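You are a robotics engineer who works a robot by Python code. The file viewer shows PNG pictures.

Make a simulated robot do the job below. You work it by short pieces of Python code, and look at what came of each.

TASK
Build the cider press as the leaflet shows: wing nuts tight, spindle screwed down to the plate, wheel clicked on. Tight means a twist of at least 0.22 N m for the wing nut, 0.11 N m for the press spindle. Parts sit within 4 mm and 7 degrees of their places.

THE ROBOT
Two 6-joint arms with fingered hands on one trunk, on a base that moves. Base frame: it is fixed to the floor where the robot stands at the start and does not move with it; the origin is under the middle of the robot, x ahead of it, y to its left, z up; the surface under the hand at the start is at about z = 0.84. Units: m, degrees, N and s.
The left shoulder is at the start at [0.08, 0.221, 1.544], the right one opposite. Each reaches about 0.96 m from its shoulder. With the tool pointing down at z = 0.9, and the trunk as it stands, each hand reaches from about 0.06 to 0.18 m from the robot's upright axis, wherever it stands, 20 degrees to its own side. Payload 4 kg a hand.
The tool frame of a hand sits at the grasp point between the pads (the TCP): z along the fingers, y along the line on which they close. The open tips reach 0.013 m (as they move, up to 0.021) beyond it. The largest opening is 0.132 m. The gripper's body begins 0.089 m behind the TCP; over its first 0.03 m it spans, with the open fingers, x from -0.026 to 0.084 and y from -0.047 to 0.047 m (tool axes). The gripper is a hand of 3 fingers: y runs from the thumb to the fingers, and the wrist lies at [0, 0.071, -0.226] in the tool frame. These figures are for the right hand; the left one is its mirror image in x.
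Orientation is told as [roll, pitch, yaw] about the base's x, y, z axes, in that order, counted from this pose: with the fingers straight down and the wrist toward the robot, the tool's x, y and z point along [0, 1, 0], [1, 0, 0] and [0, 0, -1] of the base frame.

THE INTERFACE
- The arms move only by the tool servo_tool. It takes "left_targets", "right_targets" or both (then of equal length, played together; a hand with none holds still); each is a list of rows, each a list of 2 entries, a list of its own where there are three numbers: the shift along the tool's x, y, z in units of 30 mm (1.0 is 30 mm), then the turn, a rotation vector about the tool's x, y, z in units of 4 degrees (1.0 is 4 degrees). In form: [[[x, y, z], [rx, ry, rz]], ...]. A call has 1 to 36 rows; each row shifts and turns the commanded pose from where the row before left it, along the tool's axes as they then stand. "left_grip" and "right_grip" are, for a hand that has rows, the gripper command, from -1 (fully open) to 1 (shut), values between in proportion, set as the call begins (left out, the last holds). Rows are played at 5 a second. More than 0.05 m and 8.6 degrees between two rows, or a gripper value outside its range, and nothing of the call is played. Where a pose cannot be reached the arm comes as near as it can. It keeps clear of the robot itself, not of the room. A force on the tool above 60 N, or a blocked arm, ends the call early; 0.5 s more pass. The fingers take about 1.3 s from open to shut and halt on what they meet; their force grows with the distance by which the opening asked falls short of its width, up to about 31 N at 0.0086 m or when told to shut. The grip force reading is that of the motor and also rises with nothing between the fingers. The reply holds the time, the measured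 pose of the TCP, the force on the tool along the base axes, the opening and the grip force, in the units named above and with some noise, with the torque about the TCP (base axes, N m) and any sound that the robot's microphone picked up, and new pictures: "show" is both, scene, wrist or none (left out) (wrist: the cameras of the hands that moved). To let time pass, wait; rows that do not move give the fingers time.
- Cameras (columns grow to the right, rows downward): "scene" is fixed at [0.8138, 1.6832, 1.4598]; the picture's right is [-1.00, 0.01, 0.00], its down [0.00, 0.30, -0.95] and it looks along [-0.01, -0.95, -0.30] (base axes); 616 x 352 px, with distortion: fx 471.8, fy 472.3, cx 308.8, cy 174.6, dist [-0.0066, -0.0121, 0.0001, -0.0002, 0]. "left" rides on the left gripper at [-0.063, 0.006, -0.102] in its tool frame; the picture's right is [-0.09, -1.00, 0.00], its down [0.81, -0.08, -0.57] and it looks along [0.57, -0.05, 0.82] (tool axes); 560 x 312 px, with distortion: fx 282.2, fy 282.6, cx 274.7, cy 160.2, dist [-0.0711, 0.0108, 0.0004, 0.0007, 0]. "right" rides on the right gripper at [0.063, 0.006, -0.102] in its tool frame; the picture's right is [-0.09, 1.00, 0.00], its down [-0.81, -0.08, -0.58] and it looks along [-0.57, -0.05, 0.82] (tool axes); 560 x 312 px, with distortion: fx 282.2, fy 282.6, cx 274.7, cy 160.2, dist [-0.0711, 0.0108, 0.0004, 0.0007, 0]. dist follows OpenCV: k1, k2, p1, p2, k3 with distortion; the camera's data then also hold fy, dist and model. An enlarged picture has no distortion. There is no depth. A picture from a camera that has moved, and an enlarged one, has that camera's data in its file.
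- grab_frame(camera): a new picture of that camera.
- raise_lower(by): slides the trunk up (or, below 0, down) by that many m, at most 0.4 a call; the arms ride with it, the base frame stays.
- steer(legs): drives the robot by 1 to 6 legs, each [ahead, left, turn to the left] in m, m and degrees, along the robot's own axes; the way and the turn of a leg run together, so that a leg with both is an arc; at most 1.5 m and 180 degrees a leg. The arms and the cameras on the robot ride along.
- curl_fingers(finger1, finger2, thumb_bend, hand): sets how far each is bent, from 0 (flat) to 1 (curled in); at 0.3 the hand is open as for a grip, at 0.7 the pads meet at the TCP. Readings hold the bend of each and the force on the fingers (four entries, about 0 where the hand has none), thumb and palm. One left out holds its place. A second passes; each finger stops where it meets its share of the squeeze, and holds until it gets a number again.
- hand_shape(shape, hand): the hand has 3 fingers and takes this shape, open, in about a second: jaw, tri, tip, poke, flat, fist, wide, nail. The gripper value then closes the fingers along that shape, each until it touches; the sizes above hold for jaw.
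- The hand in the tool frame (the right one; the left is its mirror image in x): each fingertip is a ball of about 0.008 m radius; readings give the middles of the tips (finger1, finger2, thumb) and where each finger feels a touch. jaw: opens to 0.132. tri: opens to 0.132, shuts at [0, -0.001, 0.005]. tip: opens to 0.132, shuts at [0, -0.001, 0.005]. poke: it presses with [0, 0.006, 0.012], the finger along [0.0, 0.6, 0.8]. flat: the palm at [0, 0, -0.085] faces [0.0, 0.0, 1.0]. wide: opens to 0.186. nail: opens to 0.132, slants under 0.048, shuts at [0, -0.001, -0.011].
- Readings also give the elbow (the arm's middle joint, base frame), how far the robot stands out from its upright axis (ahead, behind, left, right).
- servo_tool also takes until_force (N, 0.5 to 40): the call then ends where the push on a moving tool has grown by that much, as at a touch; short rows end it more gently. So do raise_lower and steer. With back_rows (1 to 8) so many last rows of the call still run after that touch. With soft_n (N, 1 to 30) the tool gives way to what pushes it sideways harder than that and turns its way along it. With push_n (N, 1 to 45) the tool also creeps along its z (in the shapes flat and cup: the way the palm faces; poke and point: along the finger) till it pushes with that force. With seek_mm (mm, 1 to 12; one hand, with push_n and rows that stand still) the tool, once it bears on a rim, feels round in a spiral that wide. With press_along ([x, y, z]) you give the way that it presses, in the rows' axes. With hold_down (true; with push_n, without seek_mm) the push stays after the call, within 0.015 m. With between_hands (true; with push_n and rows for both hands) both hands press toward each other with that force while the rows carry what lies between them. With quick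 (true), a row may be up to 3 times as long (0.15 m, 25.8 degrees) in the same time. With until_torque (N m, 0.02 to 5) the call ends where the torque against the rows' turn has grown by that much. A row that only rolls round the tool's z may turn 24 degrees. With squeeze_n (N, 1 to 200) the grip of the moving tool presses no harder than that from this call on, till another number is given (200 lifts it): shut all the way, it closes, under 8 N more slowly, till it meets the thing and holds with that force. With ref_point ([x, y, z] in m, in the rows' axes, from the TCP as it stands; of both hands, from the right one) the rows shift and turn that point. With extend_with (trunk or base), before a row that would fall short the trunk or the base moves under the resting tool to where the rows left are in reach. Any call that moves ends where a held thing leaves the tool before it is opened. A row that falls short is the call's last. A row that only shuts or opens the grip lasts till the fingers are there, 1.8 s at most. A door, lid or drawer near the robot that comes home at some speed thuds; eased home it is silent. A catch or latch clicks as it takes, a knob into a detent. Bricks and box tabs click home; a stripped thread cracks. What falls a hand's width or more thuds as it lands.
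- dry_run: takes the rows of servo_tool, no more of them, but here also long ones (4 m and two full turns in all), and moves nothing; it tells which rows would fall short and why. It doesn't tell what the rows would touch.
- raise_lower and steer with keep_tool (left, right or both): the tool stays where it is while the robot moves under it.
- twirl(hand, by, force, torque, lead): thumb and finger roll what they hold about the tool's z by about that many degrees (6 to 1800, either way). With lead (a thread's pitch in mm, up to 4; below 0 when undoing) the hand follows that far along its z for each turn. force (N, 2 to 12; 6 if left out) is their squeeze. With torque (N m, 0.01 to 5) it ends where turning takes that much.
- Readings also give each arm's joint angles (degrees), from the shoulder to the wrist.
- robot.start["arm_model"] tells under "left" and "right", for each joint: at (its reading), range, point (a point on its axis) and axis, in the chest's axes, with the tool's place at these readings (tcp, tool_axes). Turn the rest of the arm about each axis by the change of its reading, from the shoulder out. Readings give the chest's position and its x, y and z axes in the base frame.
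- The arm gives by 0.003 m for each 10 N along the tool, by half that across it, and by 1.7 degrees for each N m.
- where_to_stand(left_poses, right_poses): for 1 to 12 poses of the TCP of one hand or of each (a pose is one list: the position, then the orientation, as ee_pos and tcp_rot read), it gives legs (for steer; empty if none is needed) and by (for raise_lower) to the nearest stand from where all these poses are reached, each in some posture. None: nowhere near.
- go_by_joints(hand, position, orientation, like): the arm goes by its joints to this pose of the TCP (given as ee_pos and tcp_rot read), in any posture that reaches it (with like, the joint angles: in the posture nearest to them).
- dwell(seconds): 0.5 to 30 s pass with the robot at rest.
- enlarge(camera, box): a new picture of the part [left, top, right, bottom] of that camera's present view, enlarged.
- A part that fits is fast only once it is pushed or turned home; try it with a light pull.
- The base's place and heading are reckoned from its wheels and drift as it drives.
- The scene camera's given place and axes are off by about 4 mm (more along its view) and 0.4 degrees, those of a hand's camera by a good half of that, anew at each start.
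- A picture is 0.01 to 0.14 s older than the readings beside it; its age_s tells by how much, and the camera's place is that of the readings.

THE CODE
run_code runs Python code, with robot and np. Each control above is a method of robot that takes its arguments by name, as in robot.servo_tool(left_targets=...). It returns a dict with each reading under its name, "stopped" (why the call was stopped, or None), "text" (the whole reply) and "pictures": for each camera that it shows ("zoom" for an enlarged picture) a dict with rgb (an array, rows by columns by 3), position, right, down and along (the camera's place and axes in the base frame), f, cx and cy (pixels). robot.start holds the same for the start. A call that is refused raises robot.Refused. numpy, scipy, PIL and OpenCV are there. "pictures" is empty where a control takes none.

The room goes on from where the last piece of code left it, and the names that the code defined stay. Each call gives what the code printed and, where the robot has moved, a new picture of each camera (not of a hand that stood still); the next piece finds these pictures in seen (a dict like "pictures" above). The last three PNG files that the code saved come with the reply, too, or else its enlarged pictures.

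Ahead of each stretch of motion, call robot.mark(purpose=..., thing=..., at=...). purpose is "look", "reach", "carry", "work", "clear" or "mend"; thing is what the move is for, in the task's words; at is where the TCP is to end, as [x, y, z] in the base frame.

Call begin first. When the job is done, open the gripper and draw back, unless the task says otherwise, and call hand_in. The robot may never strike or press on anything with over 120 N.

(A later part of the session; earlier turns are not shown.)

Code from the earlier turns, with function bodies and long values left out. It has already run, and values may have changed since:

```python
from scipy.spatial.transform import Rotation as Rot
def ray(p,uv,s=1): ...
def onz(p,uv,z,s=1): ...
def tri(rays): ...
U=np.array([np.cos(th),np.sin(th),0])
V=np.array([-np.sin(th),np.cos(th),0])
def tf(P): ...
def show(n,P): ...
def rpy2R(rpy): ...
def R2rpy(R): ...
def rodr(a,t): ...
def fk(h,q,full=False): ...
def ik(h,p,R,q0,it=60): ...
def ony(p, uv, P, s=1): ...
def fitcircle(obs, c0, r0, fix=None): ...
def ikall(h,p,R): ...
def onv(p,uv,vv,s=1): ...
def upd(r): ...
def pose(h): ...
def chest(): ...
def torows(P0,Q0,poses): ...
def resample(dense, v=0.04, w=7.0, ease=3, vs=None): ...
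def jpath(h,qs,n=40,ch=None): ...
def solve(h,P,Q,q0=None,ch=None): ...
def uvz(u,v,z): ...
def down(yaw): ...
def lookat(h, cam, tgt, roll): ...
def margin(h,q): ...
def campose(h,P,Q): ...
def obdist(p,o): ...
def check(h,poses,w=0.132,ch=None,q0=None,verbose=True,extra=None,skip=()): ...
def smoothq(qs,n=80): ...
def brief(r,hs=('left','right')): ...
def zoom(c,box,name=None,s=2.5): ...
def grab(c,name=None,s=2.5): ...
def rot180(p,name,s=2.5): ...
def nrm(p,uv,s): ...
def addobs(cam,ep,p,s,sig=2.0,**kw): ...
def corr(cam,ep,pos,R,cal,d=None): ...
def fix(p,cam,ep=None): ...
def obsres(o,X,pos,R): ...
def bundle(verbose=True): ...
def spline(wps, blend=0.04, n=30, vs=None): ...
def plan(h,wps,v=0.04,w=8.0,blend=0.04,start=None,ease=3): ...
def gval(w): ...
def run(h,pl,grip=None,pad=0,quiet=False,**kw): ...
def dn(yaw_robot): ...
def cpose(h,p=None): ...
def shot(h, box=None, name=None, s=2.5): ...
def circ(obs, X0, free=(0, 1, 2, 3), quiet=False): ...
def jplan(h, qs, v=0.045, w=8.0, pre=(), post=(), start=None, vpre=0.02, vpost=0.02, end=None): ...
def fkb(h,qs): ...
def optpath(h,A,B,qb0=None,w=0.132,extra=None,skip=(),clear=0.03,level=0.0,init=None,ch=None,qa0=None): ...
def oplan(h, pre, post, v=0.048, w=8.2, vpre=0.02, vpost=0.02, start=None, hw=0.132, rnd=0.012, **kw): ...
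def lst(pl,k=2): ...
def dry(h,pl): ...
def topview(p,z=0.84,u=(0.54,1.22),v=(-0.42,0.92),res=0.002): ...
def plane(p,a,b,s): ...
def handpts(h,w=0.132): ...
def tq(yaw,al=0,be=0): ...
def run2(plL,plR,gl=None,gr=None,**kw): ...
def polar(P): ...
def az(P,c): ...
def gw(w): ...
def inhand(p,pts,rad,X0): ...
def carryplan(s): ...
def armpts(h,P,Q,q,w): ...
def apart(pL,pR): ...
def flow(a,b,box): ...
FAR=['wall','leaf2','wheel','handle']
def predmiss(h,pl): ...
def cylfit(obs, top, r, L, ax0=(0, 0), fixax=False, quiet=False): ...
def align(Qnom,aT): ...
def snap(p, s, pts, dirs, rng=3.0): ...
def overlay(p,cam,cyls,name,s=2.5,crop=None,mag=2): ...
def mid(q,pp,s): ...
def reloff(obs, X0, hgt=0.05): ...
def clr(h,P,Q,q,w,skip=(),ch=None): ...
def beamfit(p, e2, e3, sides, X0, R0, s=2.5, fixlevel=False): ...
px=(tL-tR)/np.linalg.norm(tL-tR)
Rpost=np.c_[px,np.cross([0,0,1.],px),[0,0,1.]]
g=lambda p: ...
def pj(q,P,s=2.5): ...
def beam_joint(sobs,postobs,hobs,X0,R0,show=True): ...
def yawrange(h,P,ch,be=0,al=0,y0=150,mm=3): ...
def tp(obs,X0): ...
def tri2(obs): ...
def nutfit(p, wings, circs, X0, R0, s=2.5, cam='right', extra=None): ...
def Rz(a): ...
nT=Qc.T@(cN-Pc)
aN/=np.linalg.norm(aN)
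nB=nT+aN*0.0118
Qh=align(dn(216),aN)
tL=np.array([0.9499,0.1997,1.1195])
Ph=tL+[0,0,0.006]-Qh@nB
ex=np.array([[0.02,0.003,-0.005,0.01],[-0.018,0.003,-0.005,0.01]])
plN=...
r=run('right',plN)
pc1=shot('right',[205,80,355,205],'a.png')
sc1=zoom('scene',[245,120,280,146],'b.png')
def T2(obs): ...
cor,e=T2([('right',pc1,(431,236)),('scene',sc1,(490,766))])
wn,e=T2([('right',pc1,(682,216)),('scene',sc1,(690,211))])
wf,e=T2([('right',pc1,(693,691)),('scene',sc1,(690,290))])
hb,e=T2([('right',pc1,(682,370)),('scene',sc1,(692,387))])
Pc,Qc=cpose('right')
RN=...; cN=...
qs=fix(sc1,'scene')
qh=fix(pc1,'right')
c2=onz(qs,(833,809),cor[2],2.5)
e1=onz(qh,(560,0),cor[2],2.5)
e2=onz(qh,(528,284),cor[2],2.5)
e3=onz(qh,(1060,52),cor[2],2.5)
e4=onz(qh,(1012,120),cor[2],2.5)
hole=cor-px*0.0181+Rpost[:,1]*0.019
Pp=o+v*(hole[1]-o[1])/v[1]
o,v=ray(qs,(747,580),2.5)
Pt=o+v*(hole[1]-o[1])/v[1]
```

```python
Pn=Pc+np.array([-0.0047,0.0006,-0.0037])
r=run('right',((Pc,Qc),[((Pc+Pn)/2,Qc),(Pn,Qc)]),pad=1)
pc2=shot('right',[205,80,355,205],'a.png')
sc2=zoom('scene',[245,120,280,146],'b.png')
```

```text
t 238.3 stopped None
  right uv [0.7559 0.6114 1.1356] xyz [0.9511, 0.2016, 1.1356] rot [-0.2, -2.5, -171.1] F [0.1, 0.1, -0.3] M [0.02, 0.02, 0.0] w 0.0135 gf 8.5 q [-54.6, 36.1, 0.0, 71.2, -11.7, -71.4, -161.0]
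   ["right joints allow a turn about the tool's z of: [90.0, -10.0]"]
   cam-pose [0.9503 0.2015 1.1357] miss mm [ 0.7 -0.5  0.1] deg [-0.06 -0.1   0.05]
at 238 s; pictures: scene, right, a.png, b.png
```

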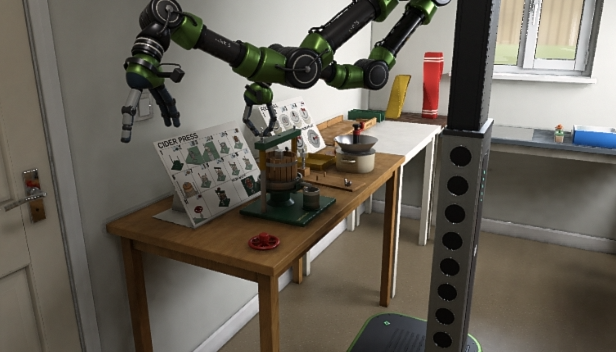

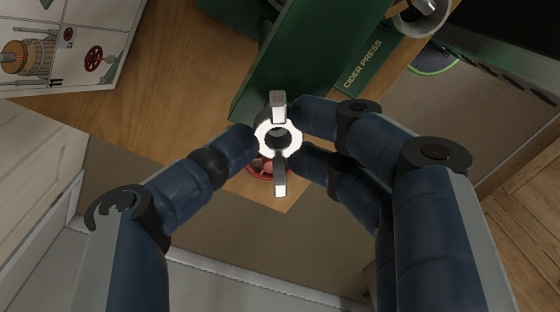

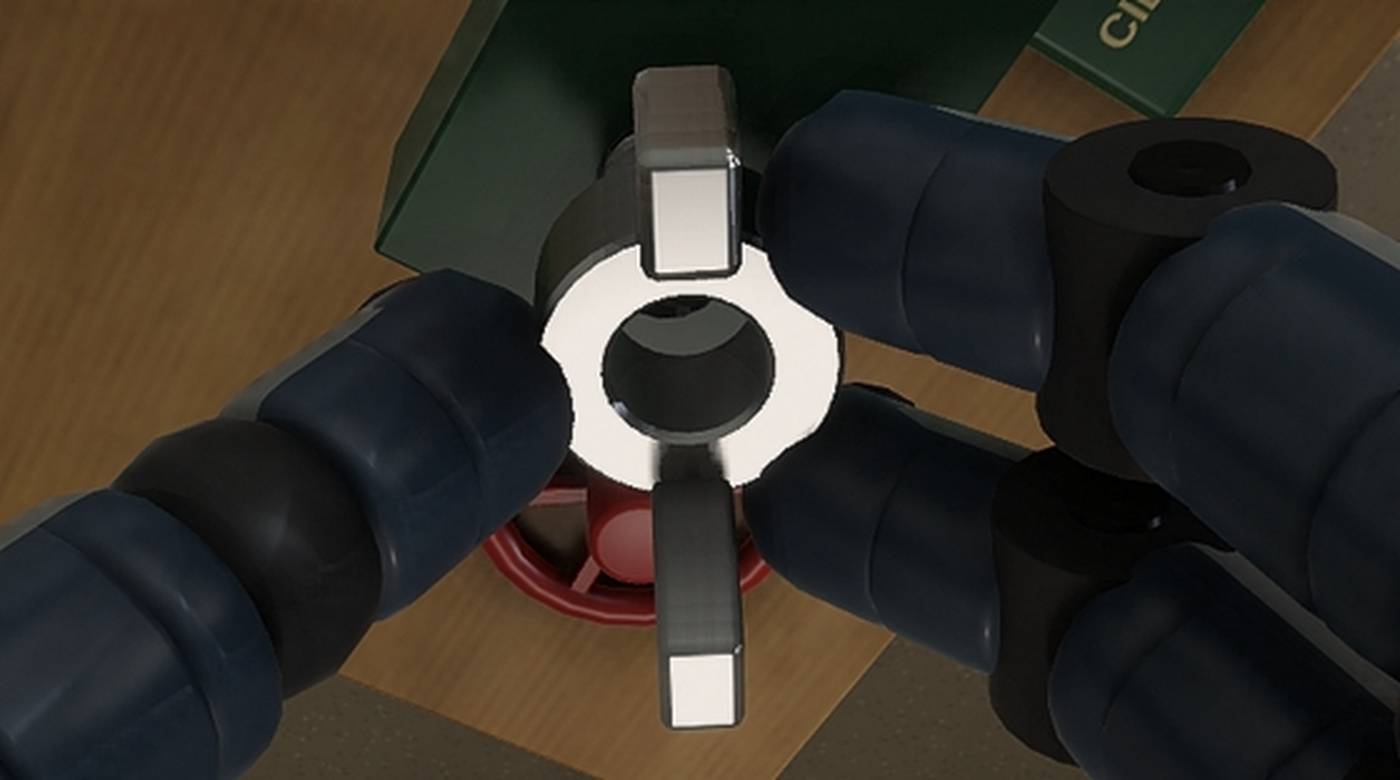

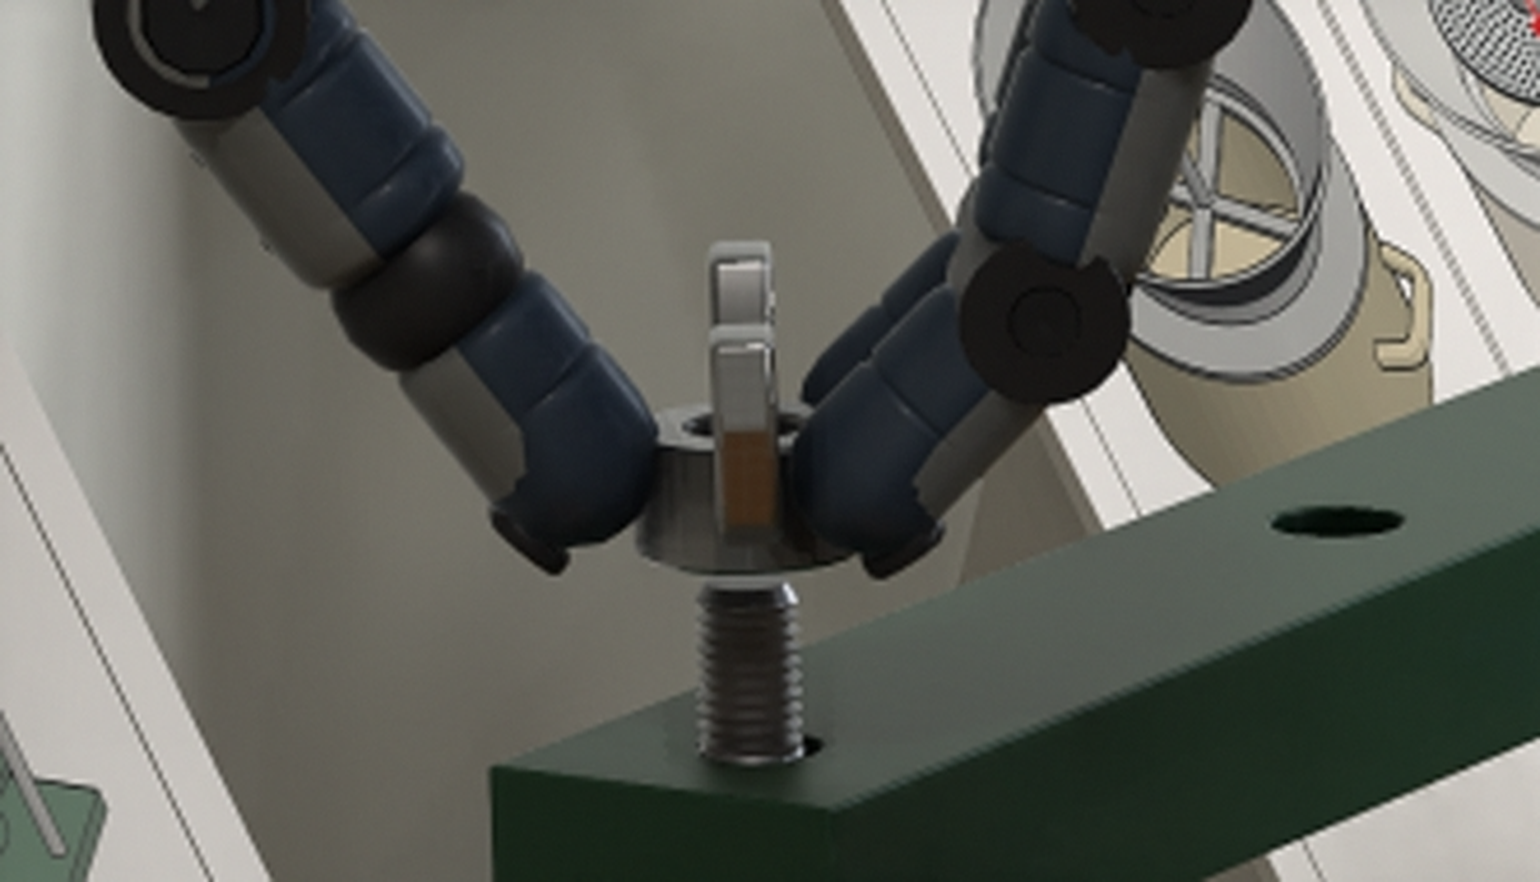

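```python
Pc,Qc=cpose('right')
Pn=Pc+np.array([0,0.0005,0])
r=run('right',((Pc,Qc),[(Pn+[0,0,-z],Qc) for z in np.arange(0.001,0.0151,0.001)]),until_force=3)
print(r['right_fingertips'],r['right_finger forces'],r.get('right_touch'))
pc3=shot('right',[205,80,355,205],'a.png')
sc3=zoom('scene',[245,120,280,146],'b.png')
```

```text
t 241.0 stopped stopped in row 11 (right hand): the force on the tool changed by as much as was asked; the commanded pose now lies on the row's line, as far along as the tool got
  right uv [0.756  0.612  1.1274] xyz [0.9515, 0.2021, 1.1274] rot [-0.2, -2.6, -171.2] F [2.1, -0.8, -0.6] M [0.0, -0.01, 0.0] w 0.0129 gf 8.6 q [-54.7, 35.8, 0.0, 70.5, -11.9, -70.5, -160.8]
   ["right joints allow a turn about the tool's z of: [90.0, -10.0]", "stopped in row 11 (right hand): the force on the tool changed by as much as was asked; the commanded pose now lies on the row's line, as far along as the tool got"]
   cam-pose [0.9508 0.2028 1.127 ] miss mm [0.5 0.8 6.3] deg [ 0.05  0.04 -0.03]
[[0.0125, 0.0156, 0.004], [-0.0114, 0.0119, 0.0042], [-0.0004, -0.0149, 0.0039]] [5.0, 2.1, 0.1, 0.0, 8.2, 0.1] [[0.0086, 0.0097, 0.0049], [-0.0066, 0.009, 0.0049], [0.0022, -0.0091, 0.0039]]
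at 241 s; pictures: scene, right, a.png, b.png
```

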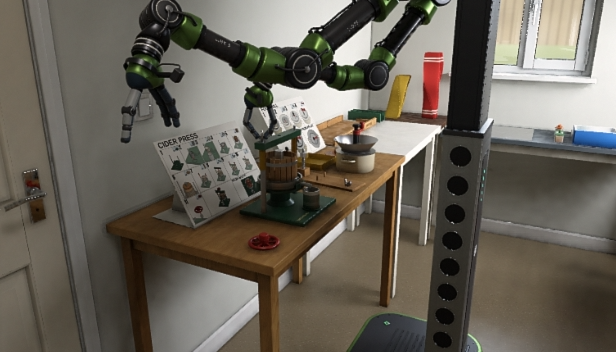

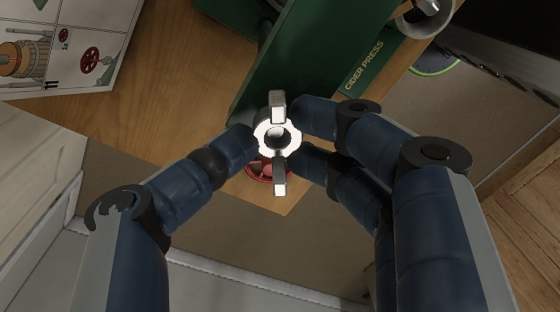

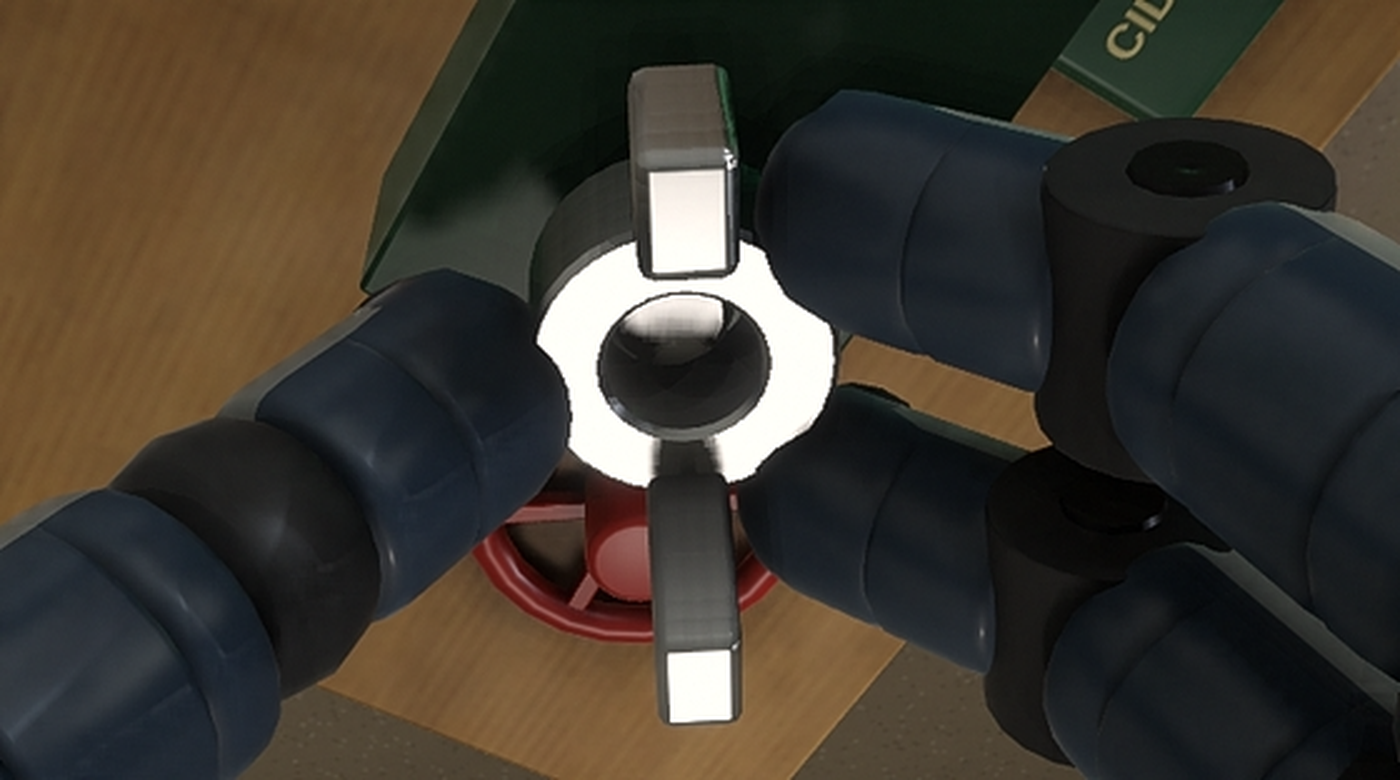

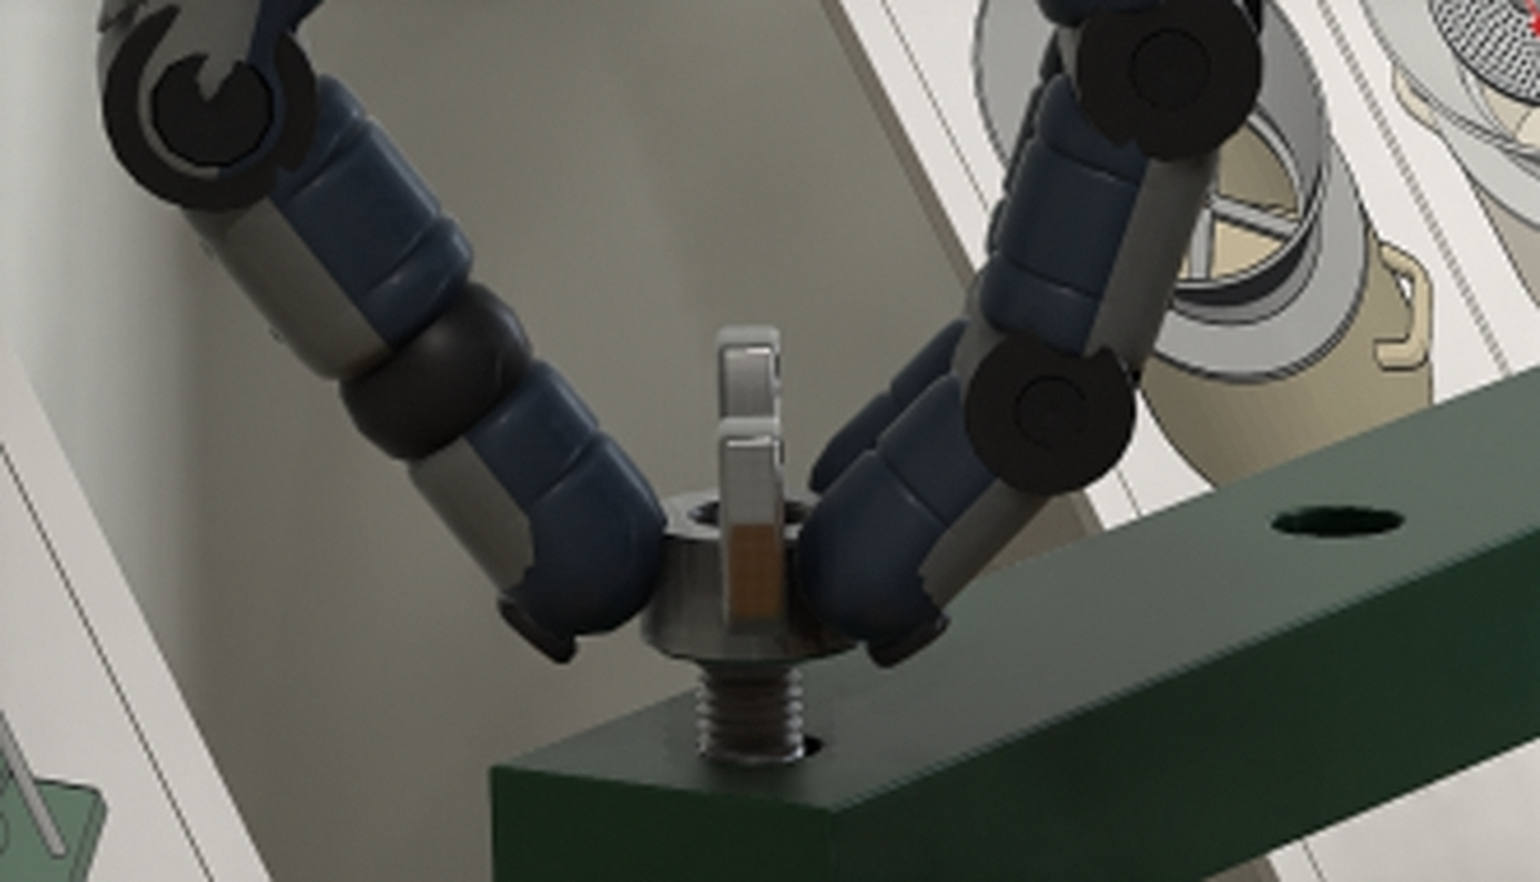

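```python
Pc,Qc=cpose('right')
Pn=Pc+np.array([0.0006,-0.0002,0])
r=run('right',((Pc,Qc),[(Pn+[0,0,-z],Qc) for z in np.arange(0.0005,0.0101,0.001)]),until_force=5)
print(r['right_fingertips'],r['right_finger forces'],r.get('right_touch'))
sc3=zoom('scene',[245,120,280,146],'b.png')
```

```text
t 243.7 stopped stopped in row 10 (right hand): the force on the tool changed by as much as was asked; the commanded pose now lies on the row's line, as far along as the tool got
  right uv [0.7557 0.6119 1.1222] xyz [0.9511, 0.2021, 1.1222] rot [-0.2, -2.5, -171.1] F [1.8, 0.0, 0.9] M [0.0, -0.03, 0.0] w 0.0128 gf 8.1 q [-54.6, 35.7, 0.0, 69.7, -11.9, -69.6, -160.6]
   ["right joints allow a turn about the tool's z of: [90.0, -10.0]", "stopped in row 10 (right hand): the force on the tool changed by as much as was asked; the commanded pose now lies on the row's line, as far along as the tool got"]
   cam-pose [0.9506 0.2023 1.1223] miss mm [-0.9 -0.3  4.8] deg [-0.01 -0.04  0.03]
[[0.0125, 0.0156, 0.004], [-0.0114, 0.0119, 0.0042], [-0.0004, -0.0149, 0.0039]] [5.7, 2.8, 0.0, 0.0, 8.5, 0.0] [[0.0104, 0.0106, 0.004], [-0.0063, 0.0092, 0.0047], [0.0014, -0.0094, 0.0043]]
at 244 s; pictures: scene, right, b.png
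```

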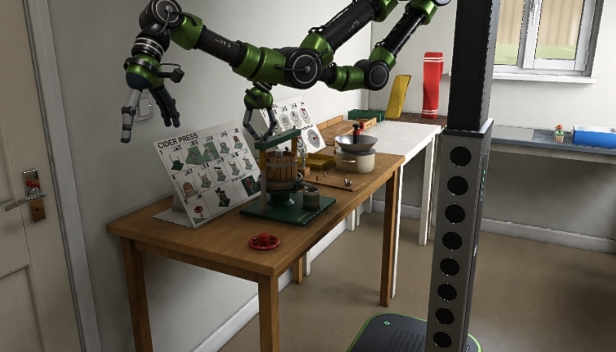

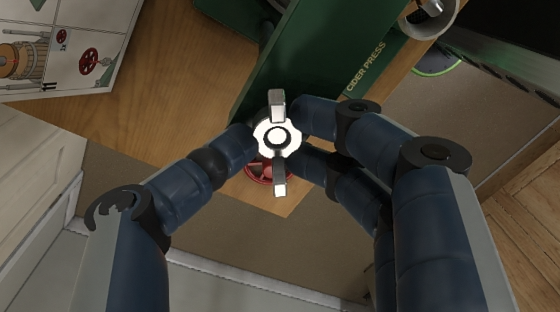

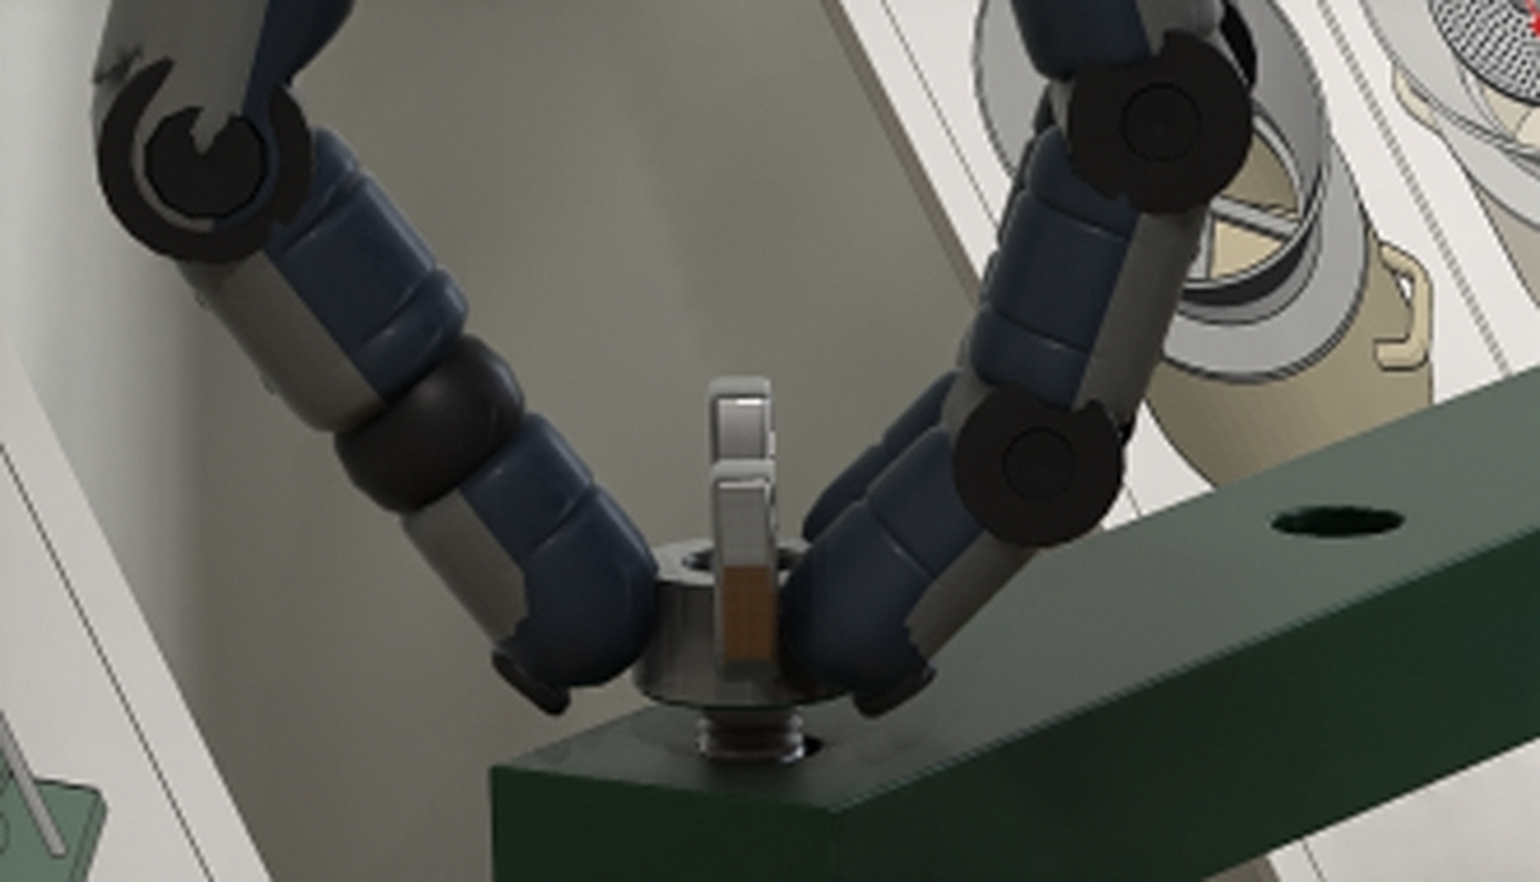

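```python
Pc,Qc=cpose('right')
pc4=shot('right',[205,80,355,205])
axL=Pc+Qc@np.array([0.0017,0.0018,0.0028])+np.array([0.0003,0,0]); print(axL)
def about(P,Q,c,deg,dz=0):
    R=Rot.from_euler('z',deg,degrees=True).as_matrix(); return (c+R@(P-c)+[0,0,dz],R@Q)
angs=[2,6,12,19,26,33,40,47,54,61,68,75,81,86,89,90]
ps=[about(Pc,Qc,axL,-a,-0.0015*a/360) for a in angs]
check('right',ps,w=0.02,skip=['postL','slvL']); dry('right',((Pc,Qc),ps))
robot.mark(purpose='work',thing='first wing nut',at=[float(x) for x in ps[-1][0]])
r=run('right',((Pc,Qc),ps),push_n=4,until_torque=0.2)
print(r['right_fingertips'],r['right_finger forces'],r.get('right_touch'))
pc5=shot('right',[205,80,355,205],'a.png')
sc5=zoom('scene',[245,120,280,146],'b.png')
```

```text
[0.9492 0.2003 1.1196]
right 16 rows; ik err 0.0001 margin 13 jump 7 q [ -57.   54.    0.   35.  -35. -102.  -72.] [('beamP', (0.005, 2)), ('basket', (0.078, 14)), ('pegS', (0.09, 0)), ('plat', (0.149, 13)), ('postR', (0.156, 6))]
dry: ['every row is in reach']
t 247.4 stopped None
  right uv [0.7586 0.6086 1.1193] xyz [0.9522, 0.1979, 1.1193] rot [0.0, -2.0, 98.7] F [1.1, -1.1, 2.8] M [-0.03, -0.03, 0.04] w 0.0148 gf 9.7 q [-57.8, 54.0, 0.0, 35.7, -35.8, -102.8, -71.9]
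   ["right joints allow a turn about the tool's z of: [10.0, -100.0]"]
   cam-pose [0.9519 0.1985 1.12  ] miss mm [ 0.7 -0.4 -1.9] deg [-0.5   0.09 -0.17]
[[0.012, 0.0152, 0.0037], [-0.0114, 0.0119, 0.0042], [-0.0004, -0.0149, 0.0039]] [6.4, 2.5, 0.0, 0.0, 9.1, 0.0] [[0.0088, 0.0095, 0.0033], [-0.0063, 0.0081, 0.0047], [0.0017, -0.0093, 0.0042]]
at 247 s; pictures: scene, right, a.png, b.png
```

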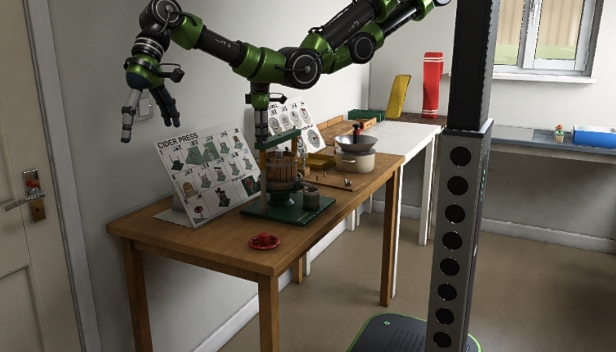

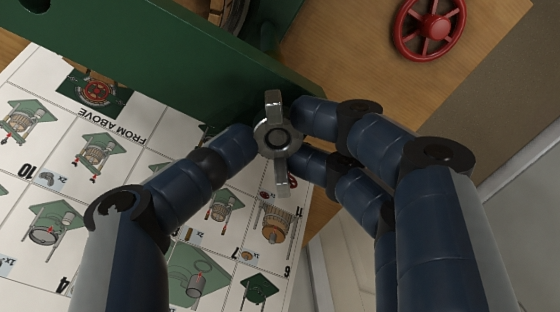

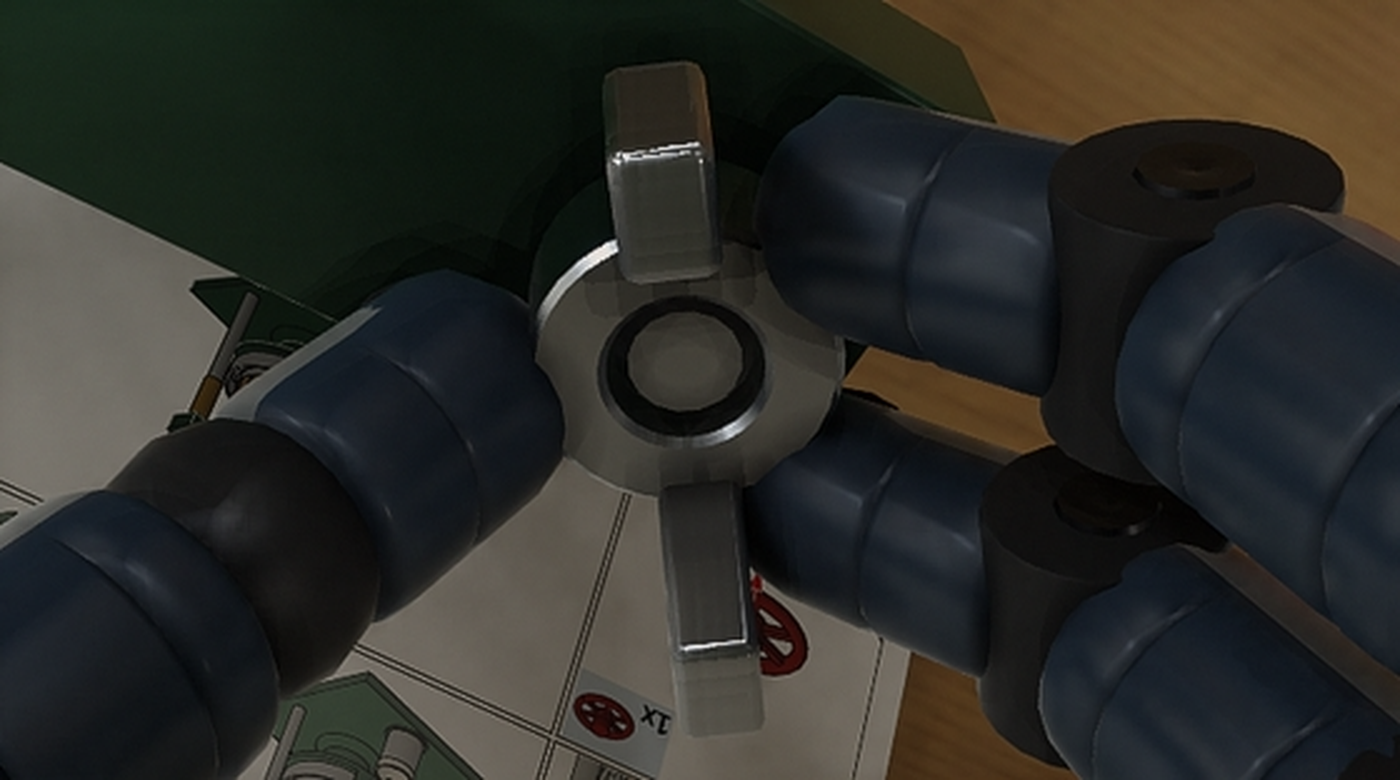

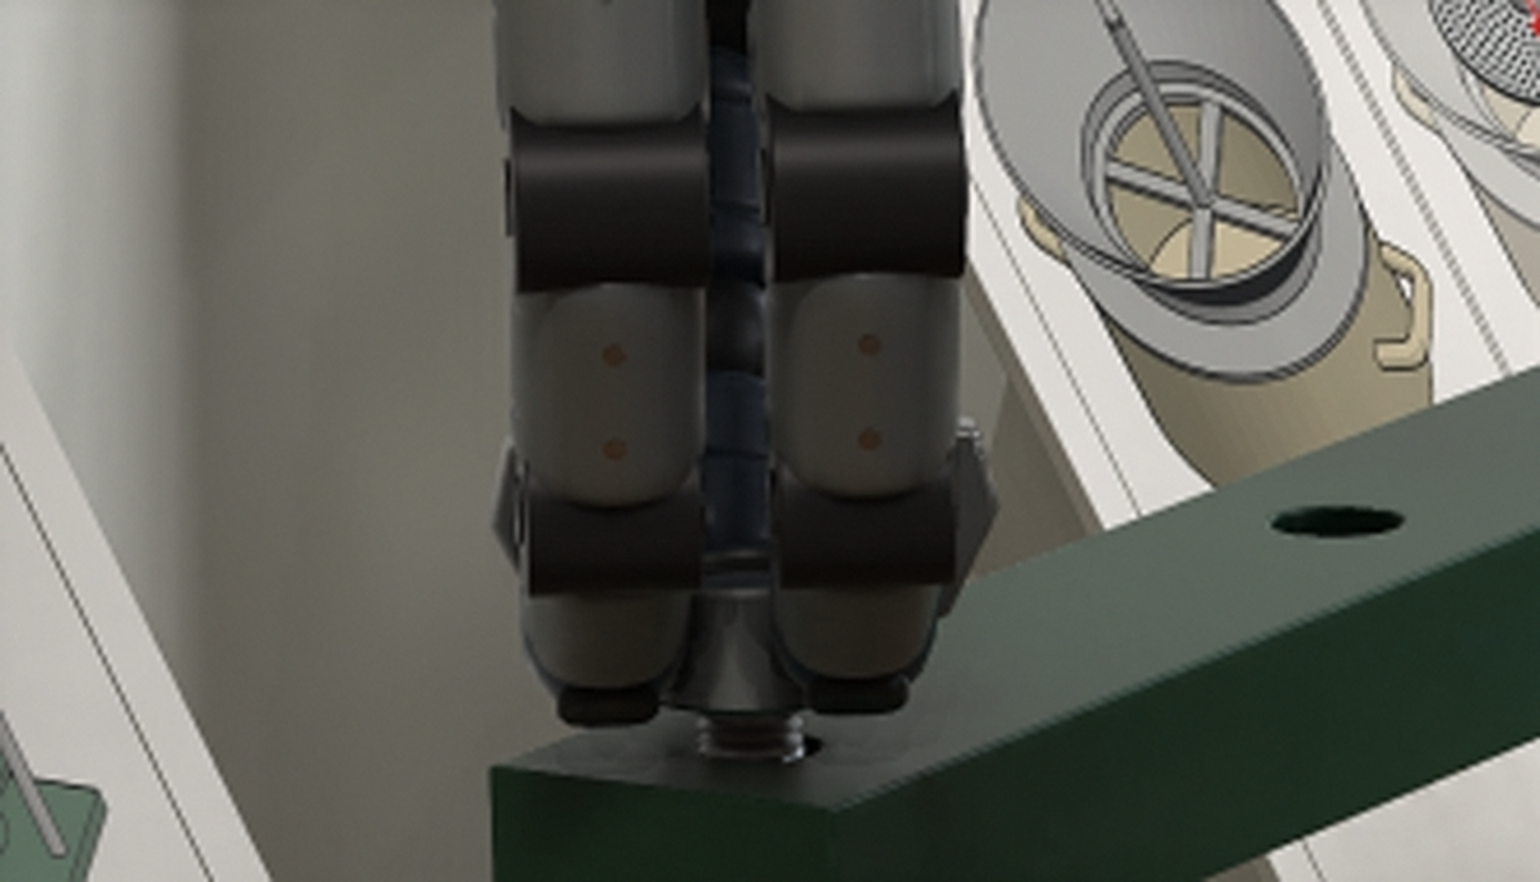

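```python
Pc,Qc=cpose('right')
cN,RN=nutfit(pc5,[(-1,(663,213)),(1,(718,692))],[(0.0061,0,[(597,370),(774,366),(684,294),(686,448)]),(0.0109,0,[(530,335),(600,243),(845,362),(640,494)])],np.array([0.9492,0.2003,1.119]),Rz(37))
def gap(p,uv,axis,r=0.0109):
    q=fix(p,'scene'); o,v=ray(q,uv,2.5); d=(o-axis)[:2]; d/=np.linalg.norm(d); f=axis[:2]+d*r; t=((f-o[:2])@d)/(v[:2]@d); return (o+v*t)[2]
for p,uv in((sc3,(745,708)),(sc5,(745,713))):
    e=snap(p,2.5,[uv],[(0,1)])[0]; print(e,gap(p,e,np.array([0.9499,0.2002,0])))
TH=np.array([0,-0.033,0.005])
def thumbpose(c,azd,R,z,psi,be=6):
    Q=tq(psi,0,be); p=np.r_[c[:2],z]+R*(U*np.cos(np.radians(azd))+V*np.sin(np.radians(azd))); return (p-Q@TH,Q)
cL=np.array([0.9494,0.1999,cN[2]])
print(tf(Pc+Qc@TH)-tf(cL))
ps=[]; a0=306
for k,(da,R,dz,psi,be) in enumerate([(0,0.033,0.000,126,-2),(4,0.028,0.004,129,0),(16,0.023,0.007,135,2),(36,0.021,0.008,142,4),(60,0.021,0.008,149,5),(85,0.021,0.008,156,6),(112,0.021,0.008,163,6),(140,0.021,0.0078,169,6),(170,0.0215,0.0077,173,6)]):
    ps.append(thumbpose(cL,a0-da,R,cL[2]+dz,psi,be))
das=list(np.arange(200,471,30))+[492,505,510]
for da in das: ps.append(thumbpose(cL,a0-da,0.0215 if da<490 else 0.021,cL[2]+0.008-0.002*(da-60)/360,175))
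plS=((Pc,Qc),[(Pc,Qc)]*2+ps)
check('right',ps,w=0.05,skip=['postL','slvL']); dry('right',plS); print(len(plS[1]))
```

```text
nut at [0.9491 0.2005 1.1185] axis lean deg (u,v) [ 0.  -0.5] wing az 36.3 rms 0.9
[745.  705.2] 1.1081251224070323
[745. 710.] 1.1076631856391985
[ 0.022  -0.0267 -0.0046]
right 22 rows; ik err 0.0002 margin 12 jump 7 q [ -65.   35.    0.   69.  -43.  -86. -114.] [('beamP', (0.008, 0)), ('basket', (0.078, 0)), ('pegS', (0.085, 0)), ('postR', (0.15, 15)), ('plat', (0.151, 0))]
dry: ['every row is in reach']
24
at 247 s; pictures: scene
```

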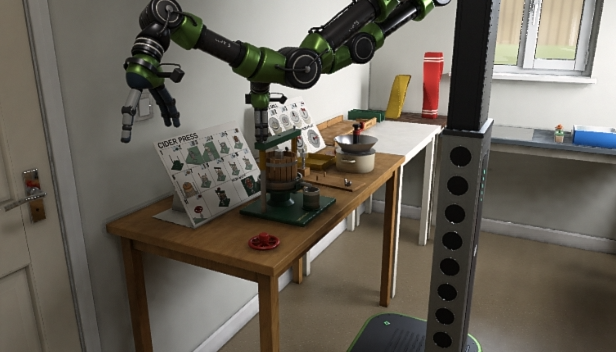

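```python
robot.mark(purpose='work',thing='first wing nut',at=[float(x) for x in plS[1][-1][0]])
r=run('right',plS,grip=gw(0.05))
print(r['right_fingertips'],r['right_finger forces'],r.get('right_touch'))
pc6=shot('right',None,'a.png')
sc6=zoom('scene',[245,120,280,146],'b.png')
```

```text
t 253.8 stopped None
  right uv [0.7    0.6194 1.1248] xyz [0.9049, 0.2341, 1.1248] rot [-0.2, 5.9, 147.9] F [-1.7, -1.8, -0.3] M [0.01, -0.03, -0.04] w 0.0474 gf 0.1 q [-65.5, 34.7, 0.0, 70.0, -42.7, -86.6, -113.7]
   ["right joints allow a turn about the tool's z of: [60.0, -50.0]"]
   cam-pose [0.9047 0.2341 1.1253] miss mm [-3.2  0.2 -0.2] deg [ 0.26 -0.02 -0.03]
[[0.0119, 0.032, 0.0053], [-0.0118, 0.0332, 0.0049], [-0.0003, -0.0327, 0.0048]] [0.1, 0.1, 0.0, 0.0, 1.9, 0.0] [None, None, [-0.0061, -0.0408, -0.0014]]
at 254 s; pictures: scene, right, a.png, b.png
```

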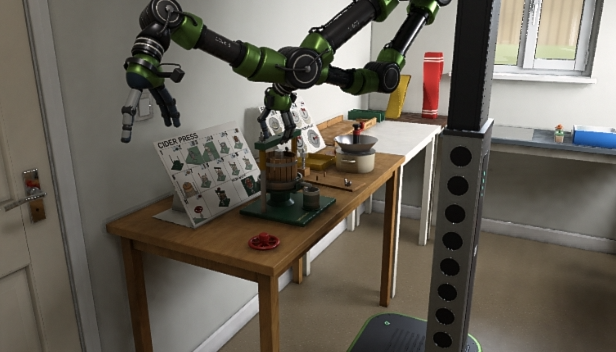

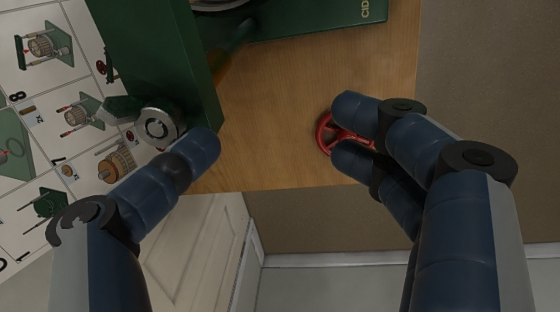

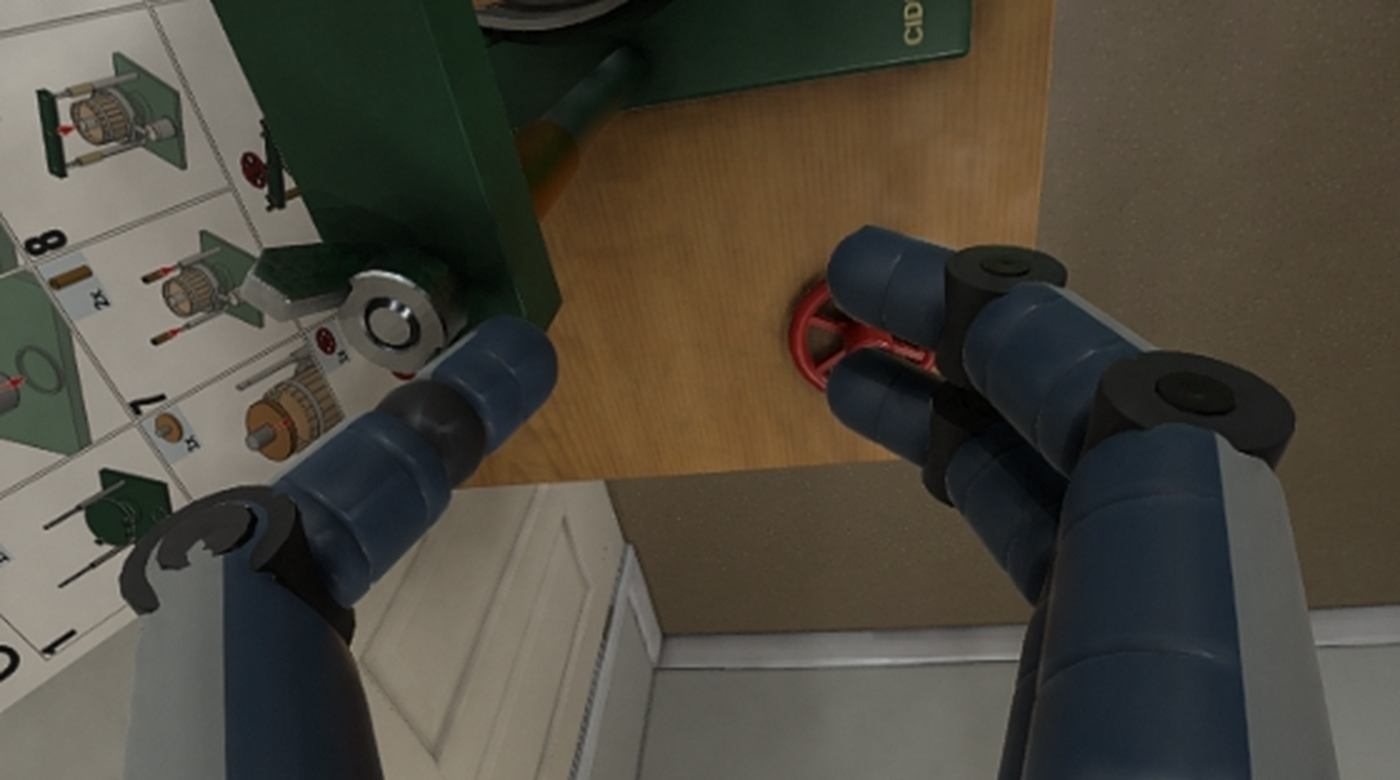

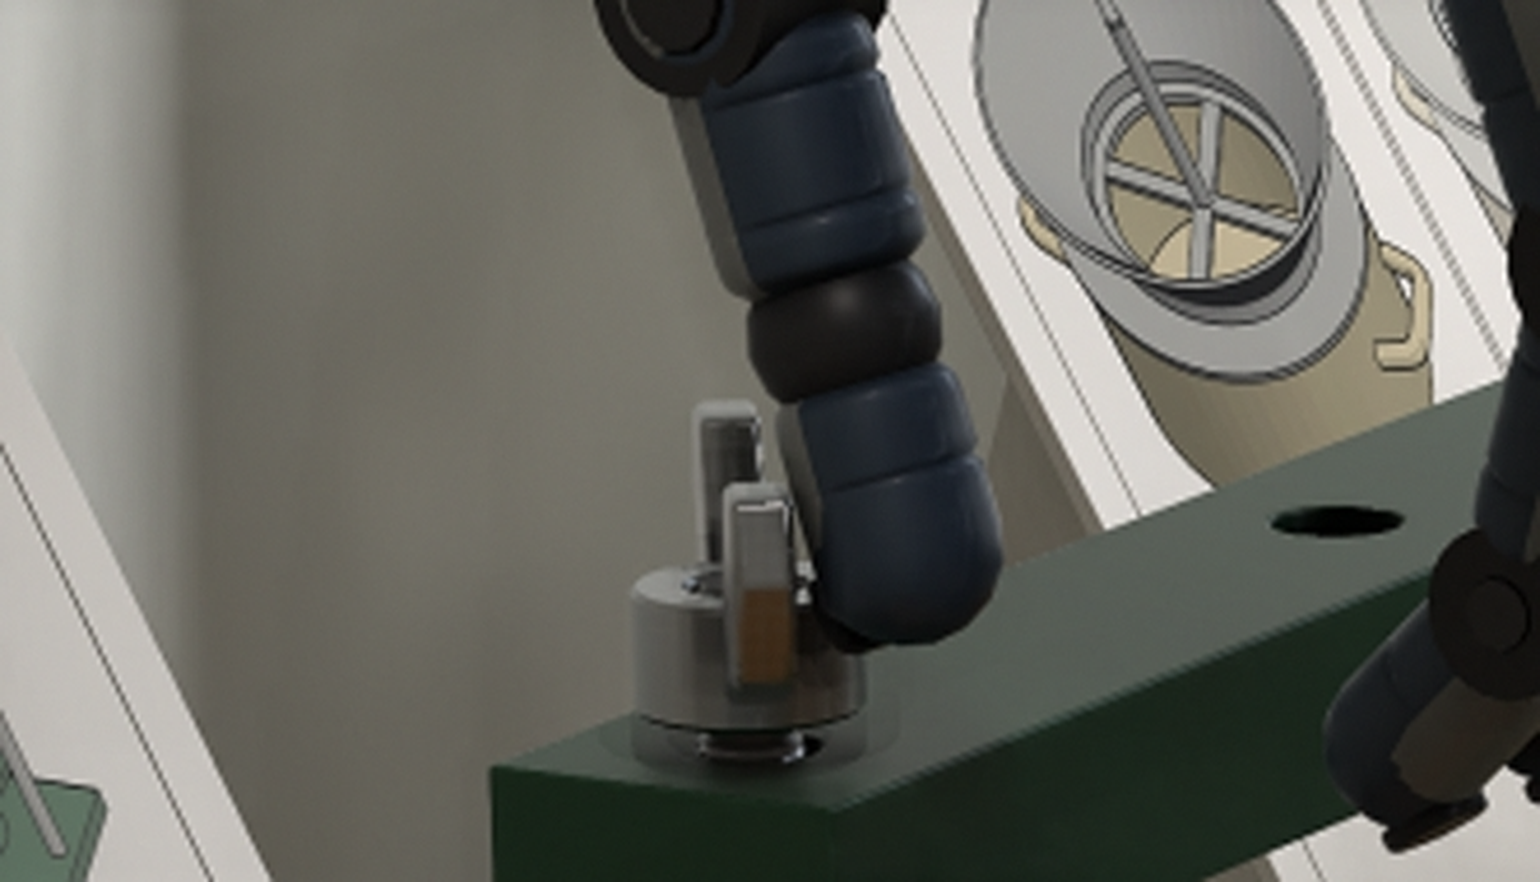

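```python
e=snap(sc6,2.5,[(745,730)],[(0,1)],rng=2)[0]; zb=gap(sc6,e,np.array([0.9499,0.2002,0])); print(e,zb)
Pc,Qc=cpose('right')
qh=fix(pc6,'right')
hz=zb+0.0118-0.001
hc=circ([('right',pc6,2.5,[(364,318),(418,330),(390,297),(393,351)])],np.r_[0.9494,0.2,hz,0.006],free=(0,1,3))
th=Pc+Qc@TH; d=tf(th)-tf(hc[:3]); print('thumb r %.4f az %.0f dz %.4f'%(np.hypot(*d[:2]),np.degrees(np.arctan2(d[1],d[0])),d[2]))
qs=fix(sc6,'scene')
print('beam top by corner',[onz(qs,uv,1.1013,2.5).round(4).tolist() for uv in[(490,766),(833,809)]], 'post base front',gap(sc1,(751,767),np.array([0.9499,0.2002,0]),0.005))
```

```text
[745.  728.8] 1.105853119098529
fit [0.9493 0.1997 1.1167 0.0056] uv [0.7551 0.6089] rms px 1.7
thumb r 0.0234 az 161 dz 0.0071
beam top by corner [[0.9739, 0.2071, 1.1013], [0.9402, 0.2241, 1.1013]] post base front 1.1007353429900748
at 254 s; pictures: none, as the robot has not moved
```

```python
def spinplan(c,a0,total,ztop,R=0.021,psi=175,be=6,step=30,pitch=0.0015,start=None,ease=True):
    s=start or cpose('right')
    if ease:
        n=int(np.ceil((total-2*30)/step)); das=np.r_[10,30+np.arange(n+1)*(total-60)/n,total-10,total]
    else: das=np.linspace(0,total,int(np.ceil(total/step))+1)[1:]
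    return s,[thumbpose(c,a0-da,R,ztop+0.0075-pitch*da/360,psi,be) for da in das]
cL=np.array([0.9493,0.1999,0])
plS=spinplan(cL,161,972,1.1168,start=(Pc,Qc)); print(len(plS[1])); dry('right',plS)
r=run('right',plS)
print(r['right_fingertips'],r['right_finger forces'],r.get('right_touch'))
pc7=shot('right',None,'a.png')
sc7=zoom('scene',[245,120,280,146],'b.png')
```

```text
35
dry: ['every row is in reach']
t 261.8 stopped None
  right uv [0.7246 0.5907 1.1219] xyz [0.9138, 0.1974, 1.1219] rot [-0.2, 5.9, 148.1] F [4.3, -0.8, -0.6] M [0.02, 0.03, 0.05] w 0.0532 gf 0.1 q [-62.2, 31.7, 0.0, 74.5, -41.6, -85.3, -117.3]
   ["right joints allow a turn about the tool's z of: [60.0, -50.0]"]
   cam-pose [0.9142 0.1972 1.122 ] miss mm [ 3.  -1.9  0.2] deg [ 0.15 -0.05  0.09]
[[0.0119, 0.032, 0.0053], [-0.0118, 0.0332, 0.0049], [-0.0003, -0.0383, 0.0039]] [0.0, 0.0, 0.0, 0.0, 4.2, 0.1] [None, None, [-0.0001, -0.0313, 0.0034]]
at 262 s; pictures: scene, right, a.png, b.png
```

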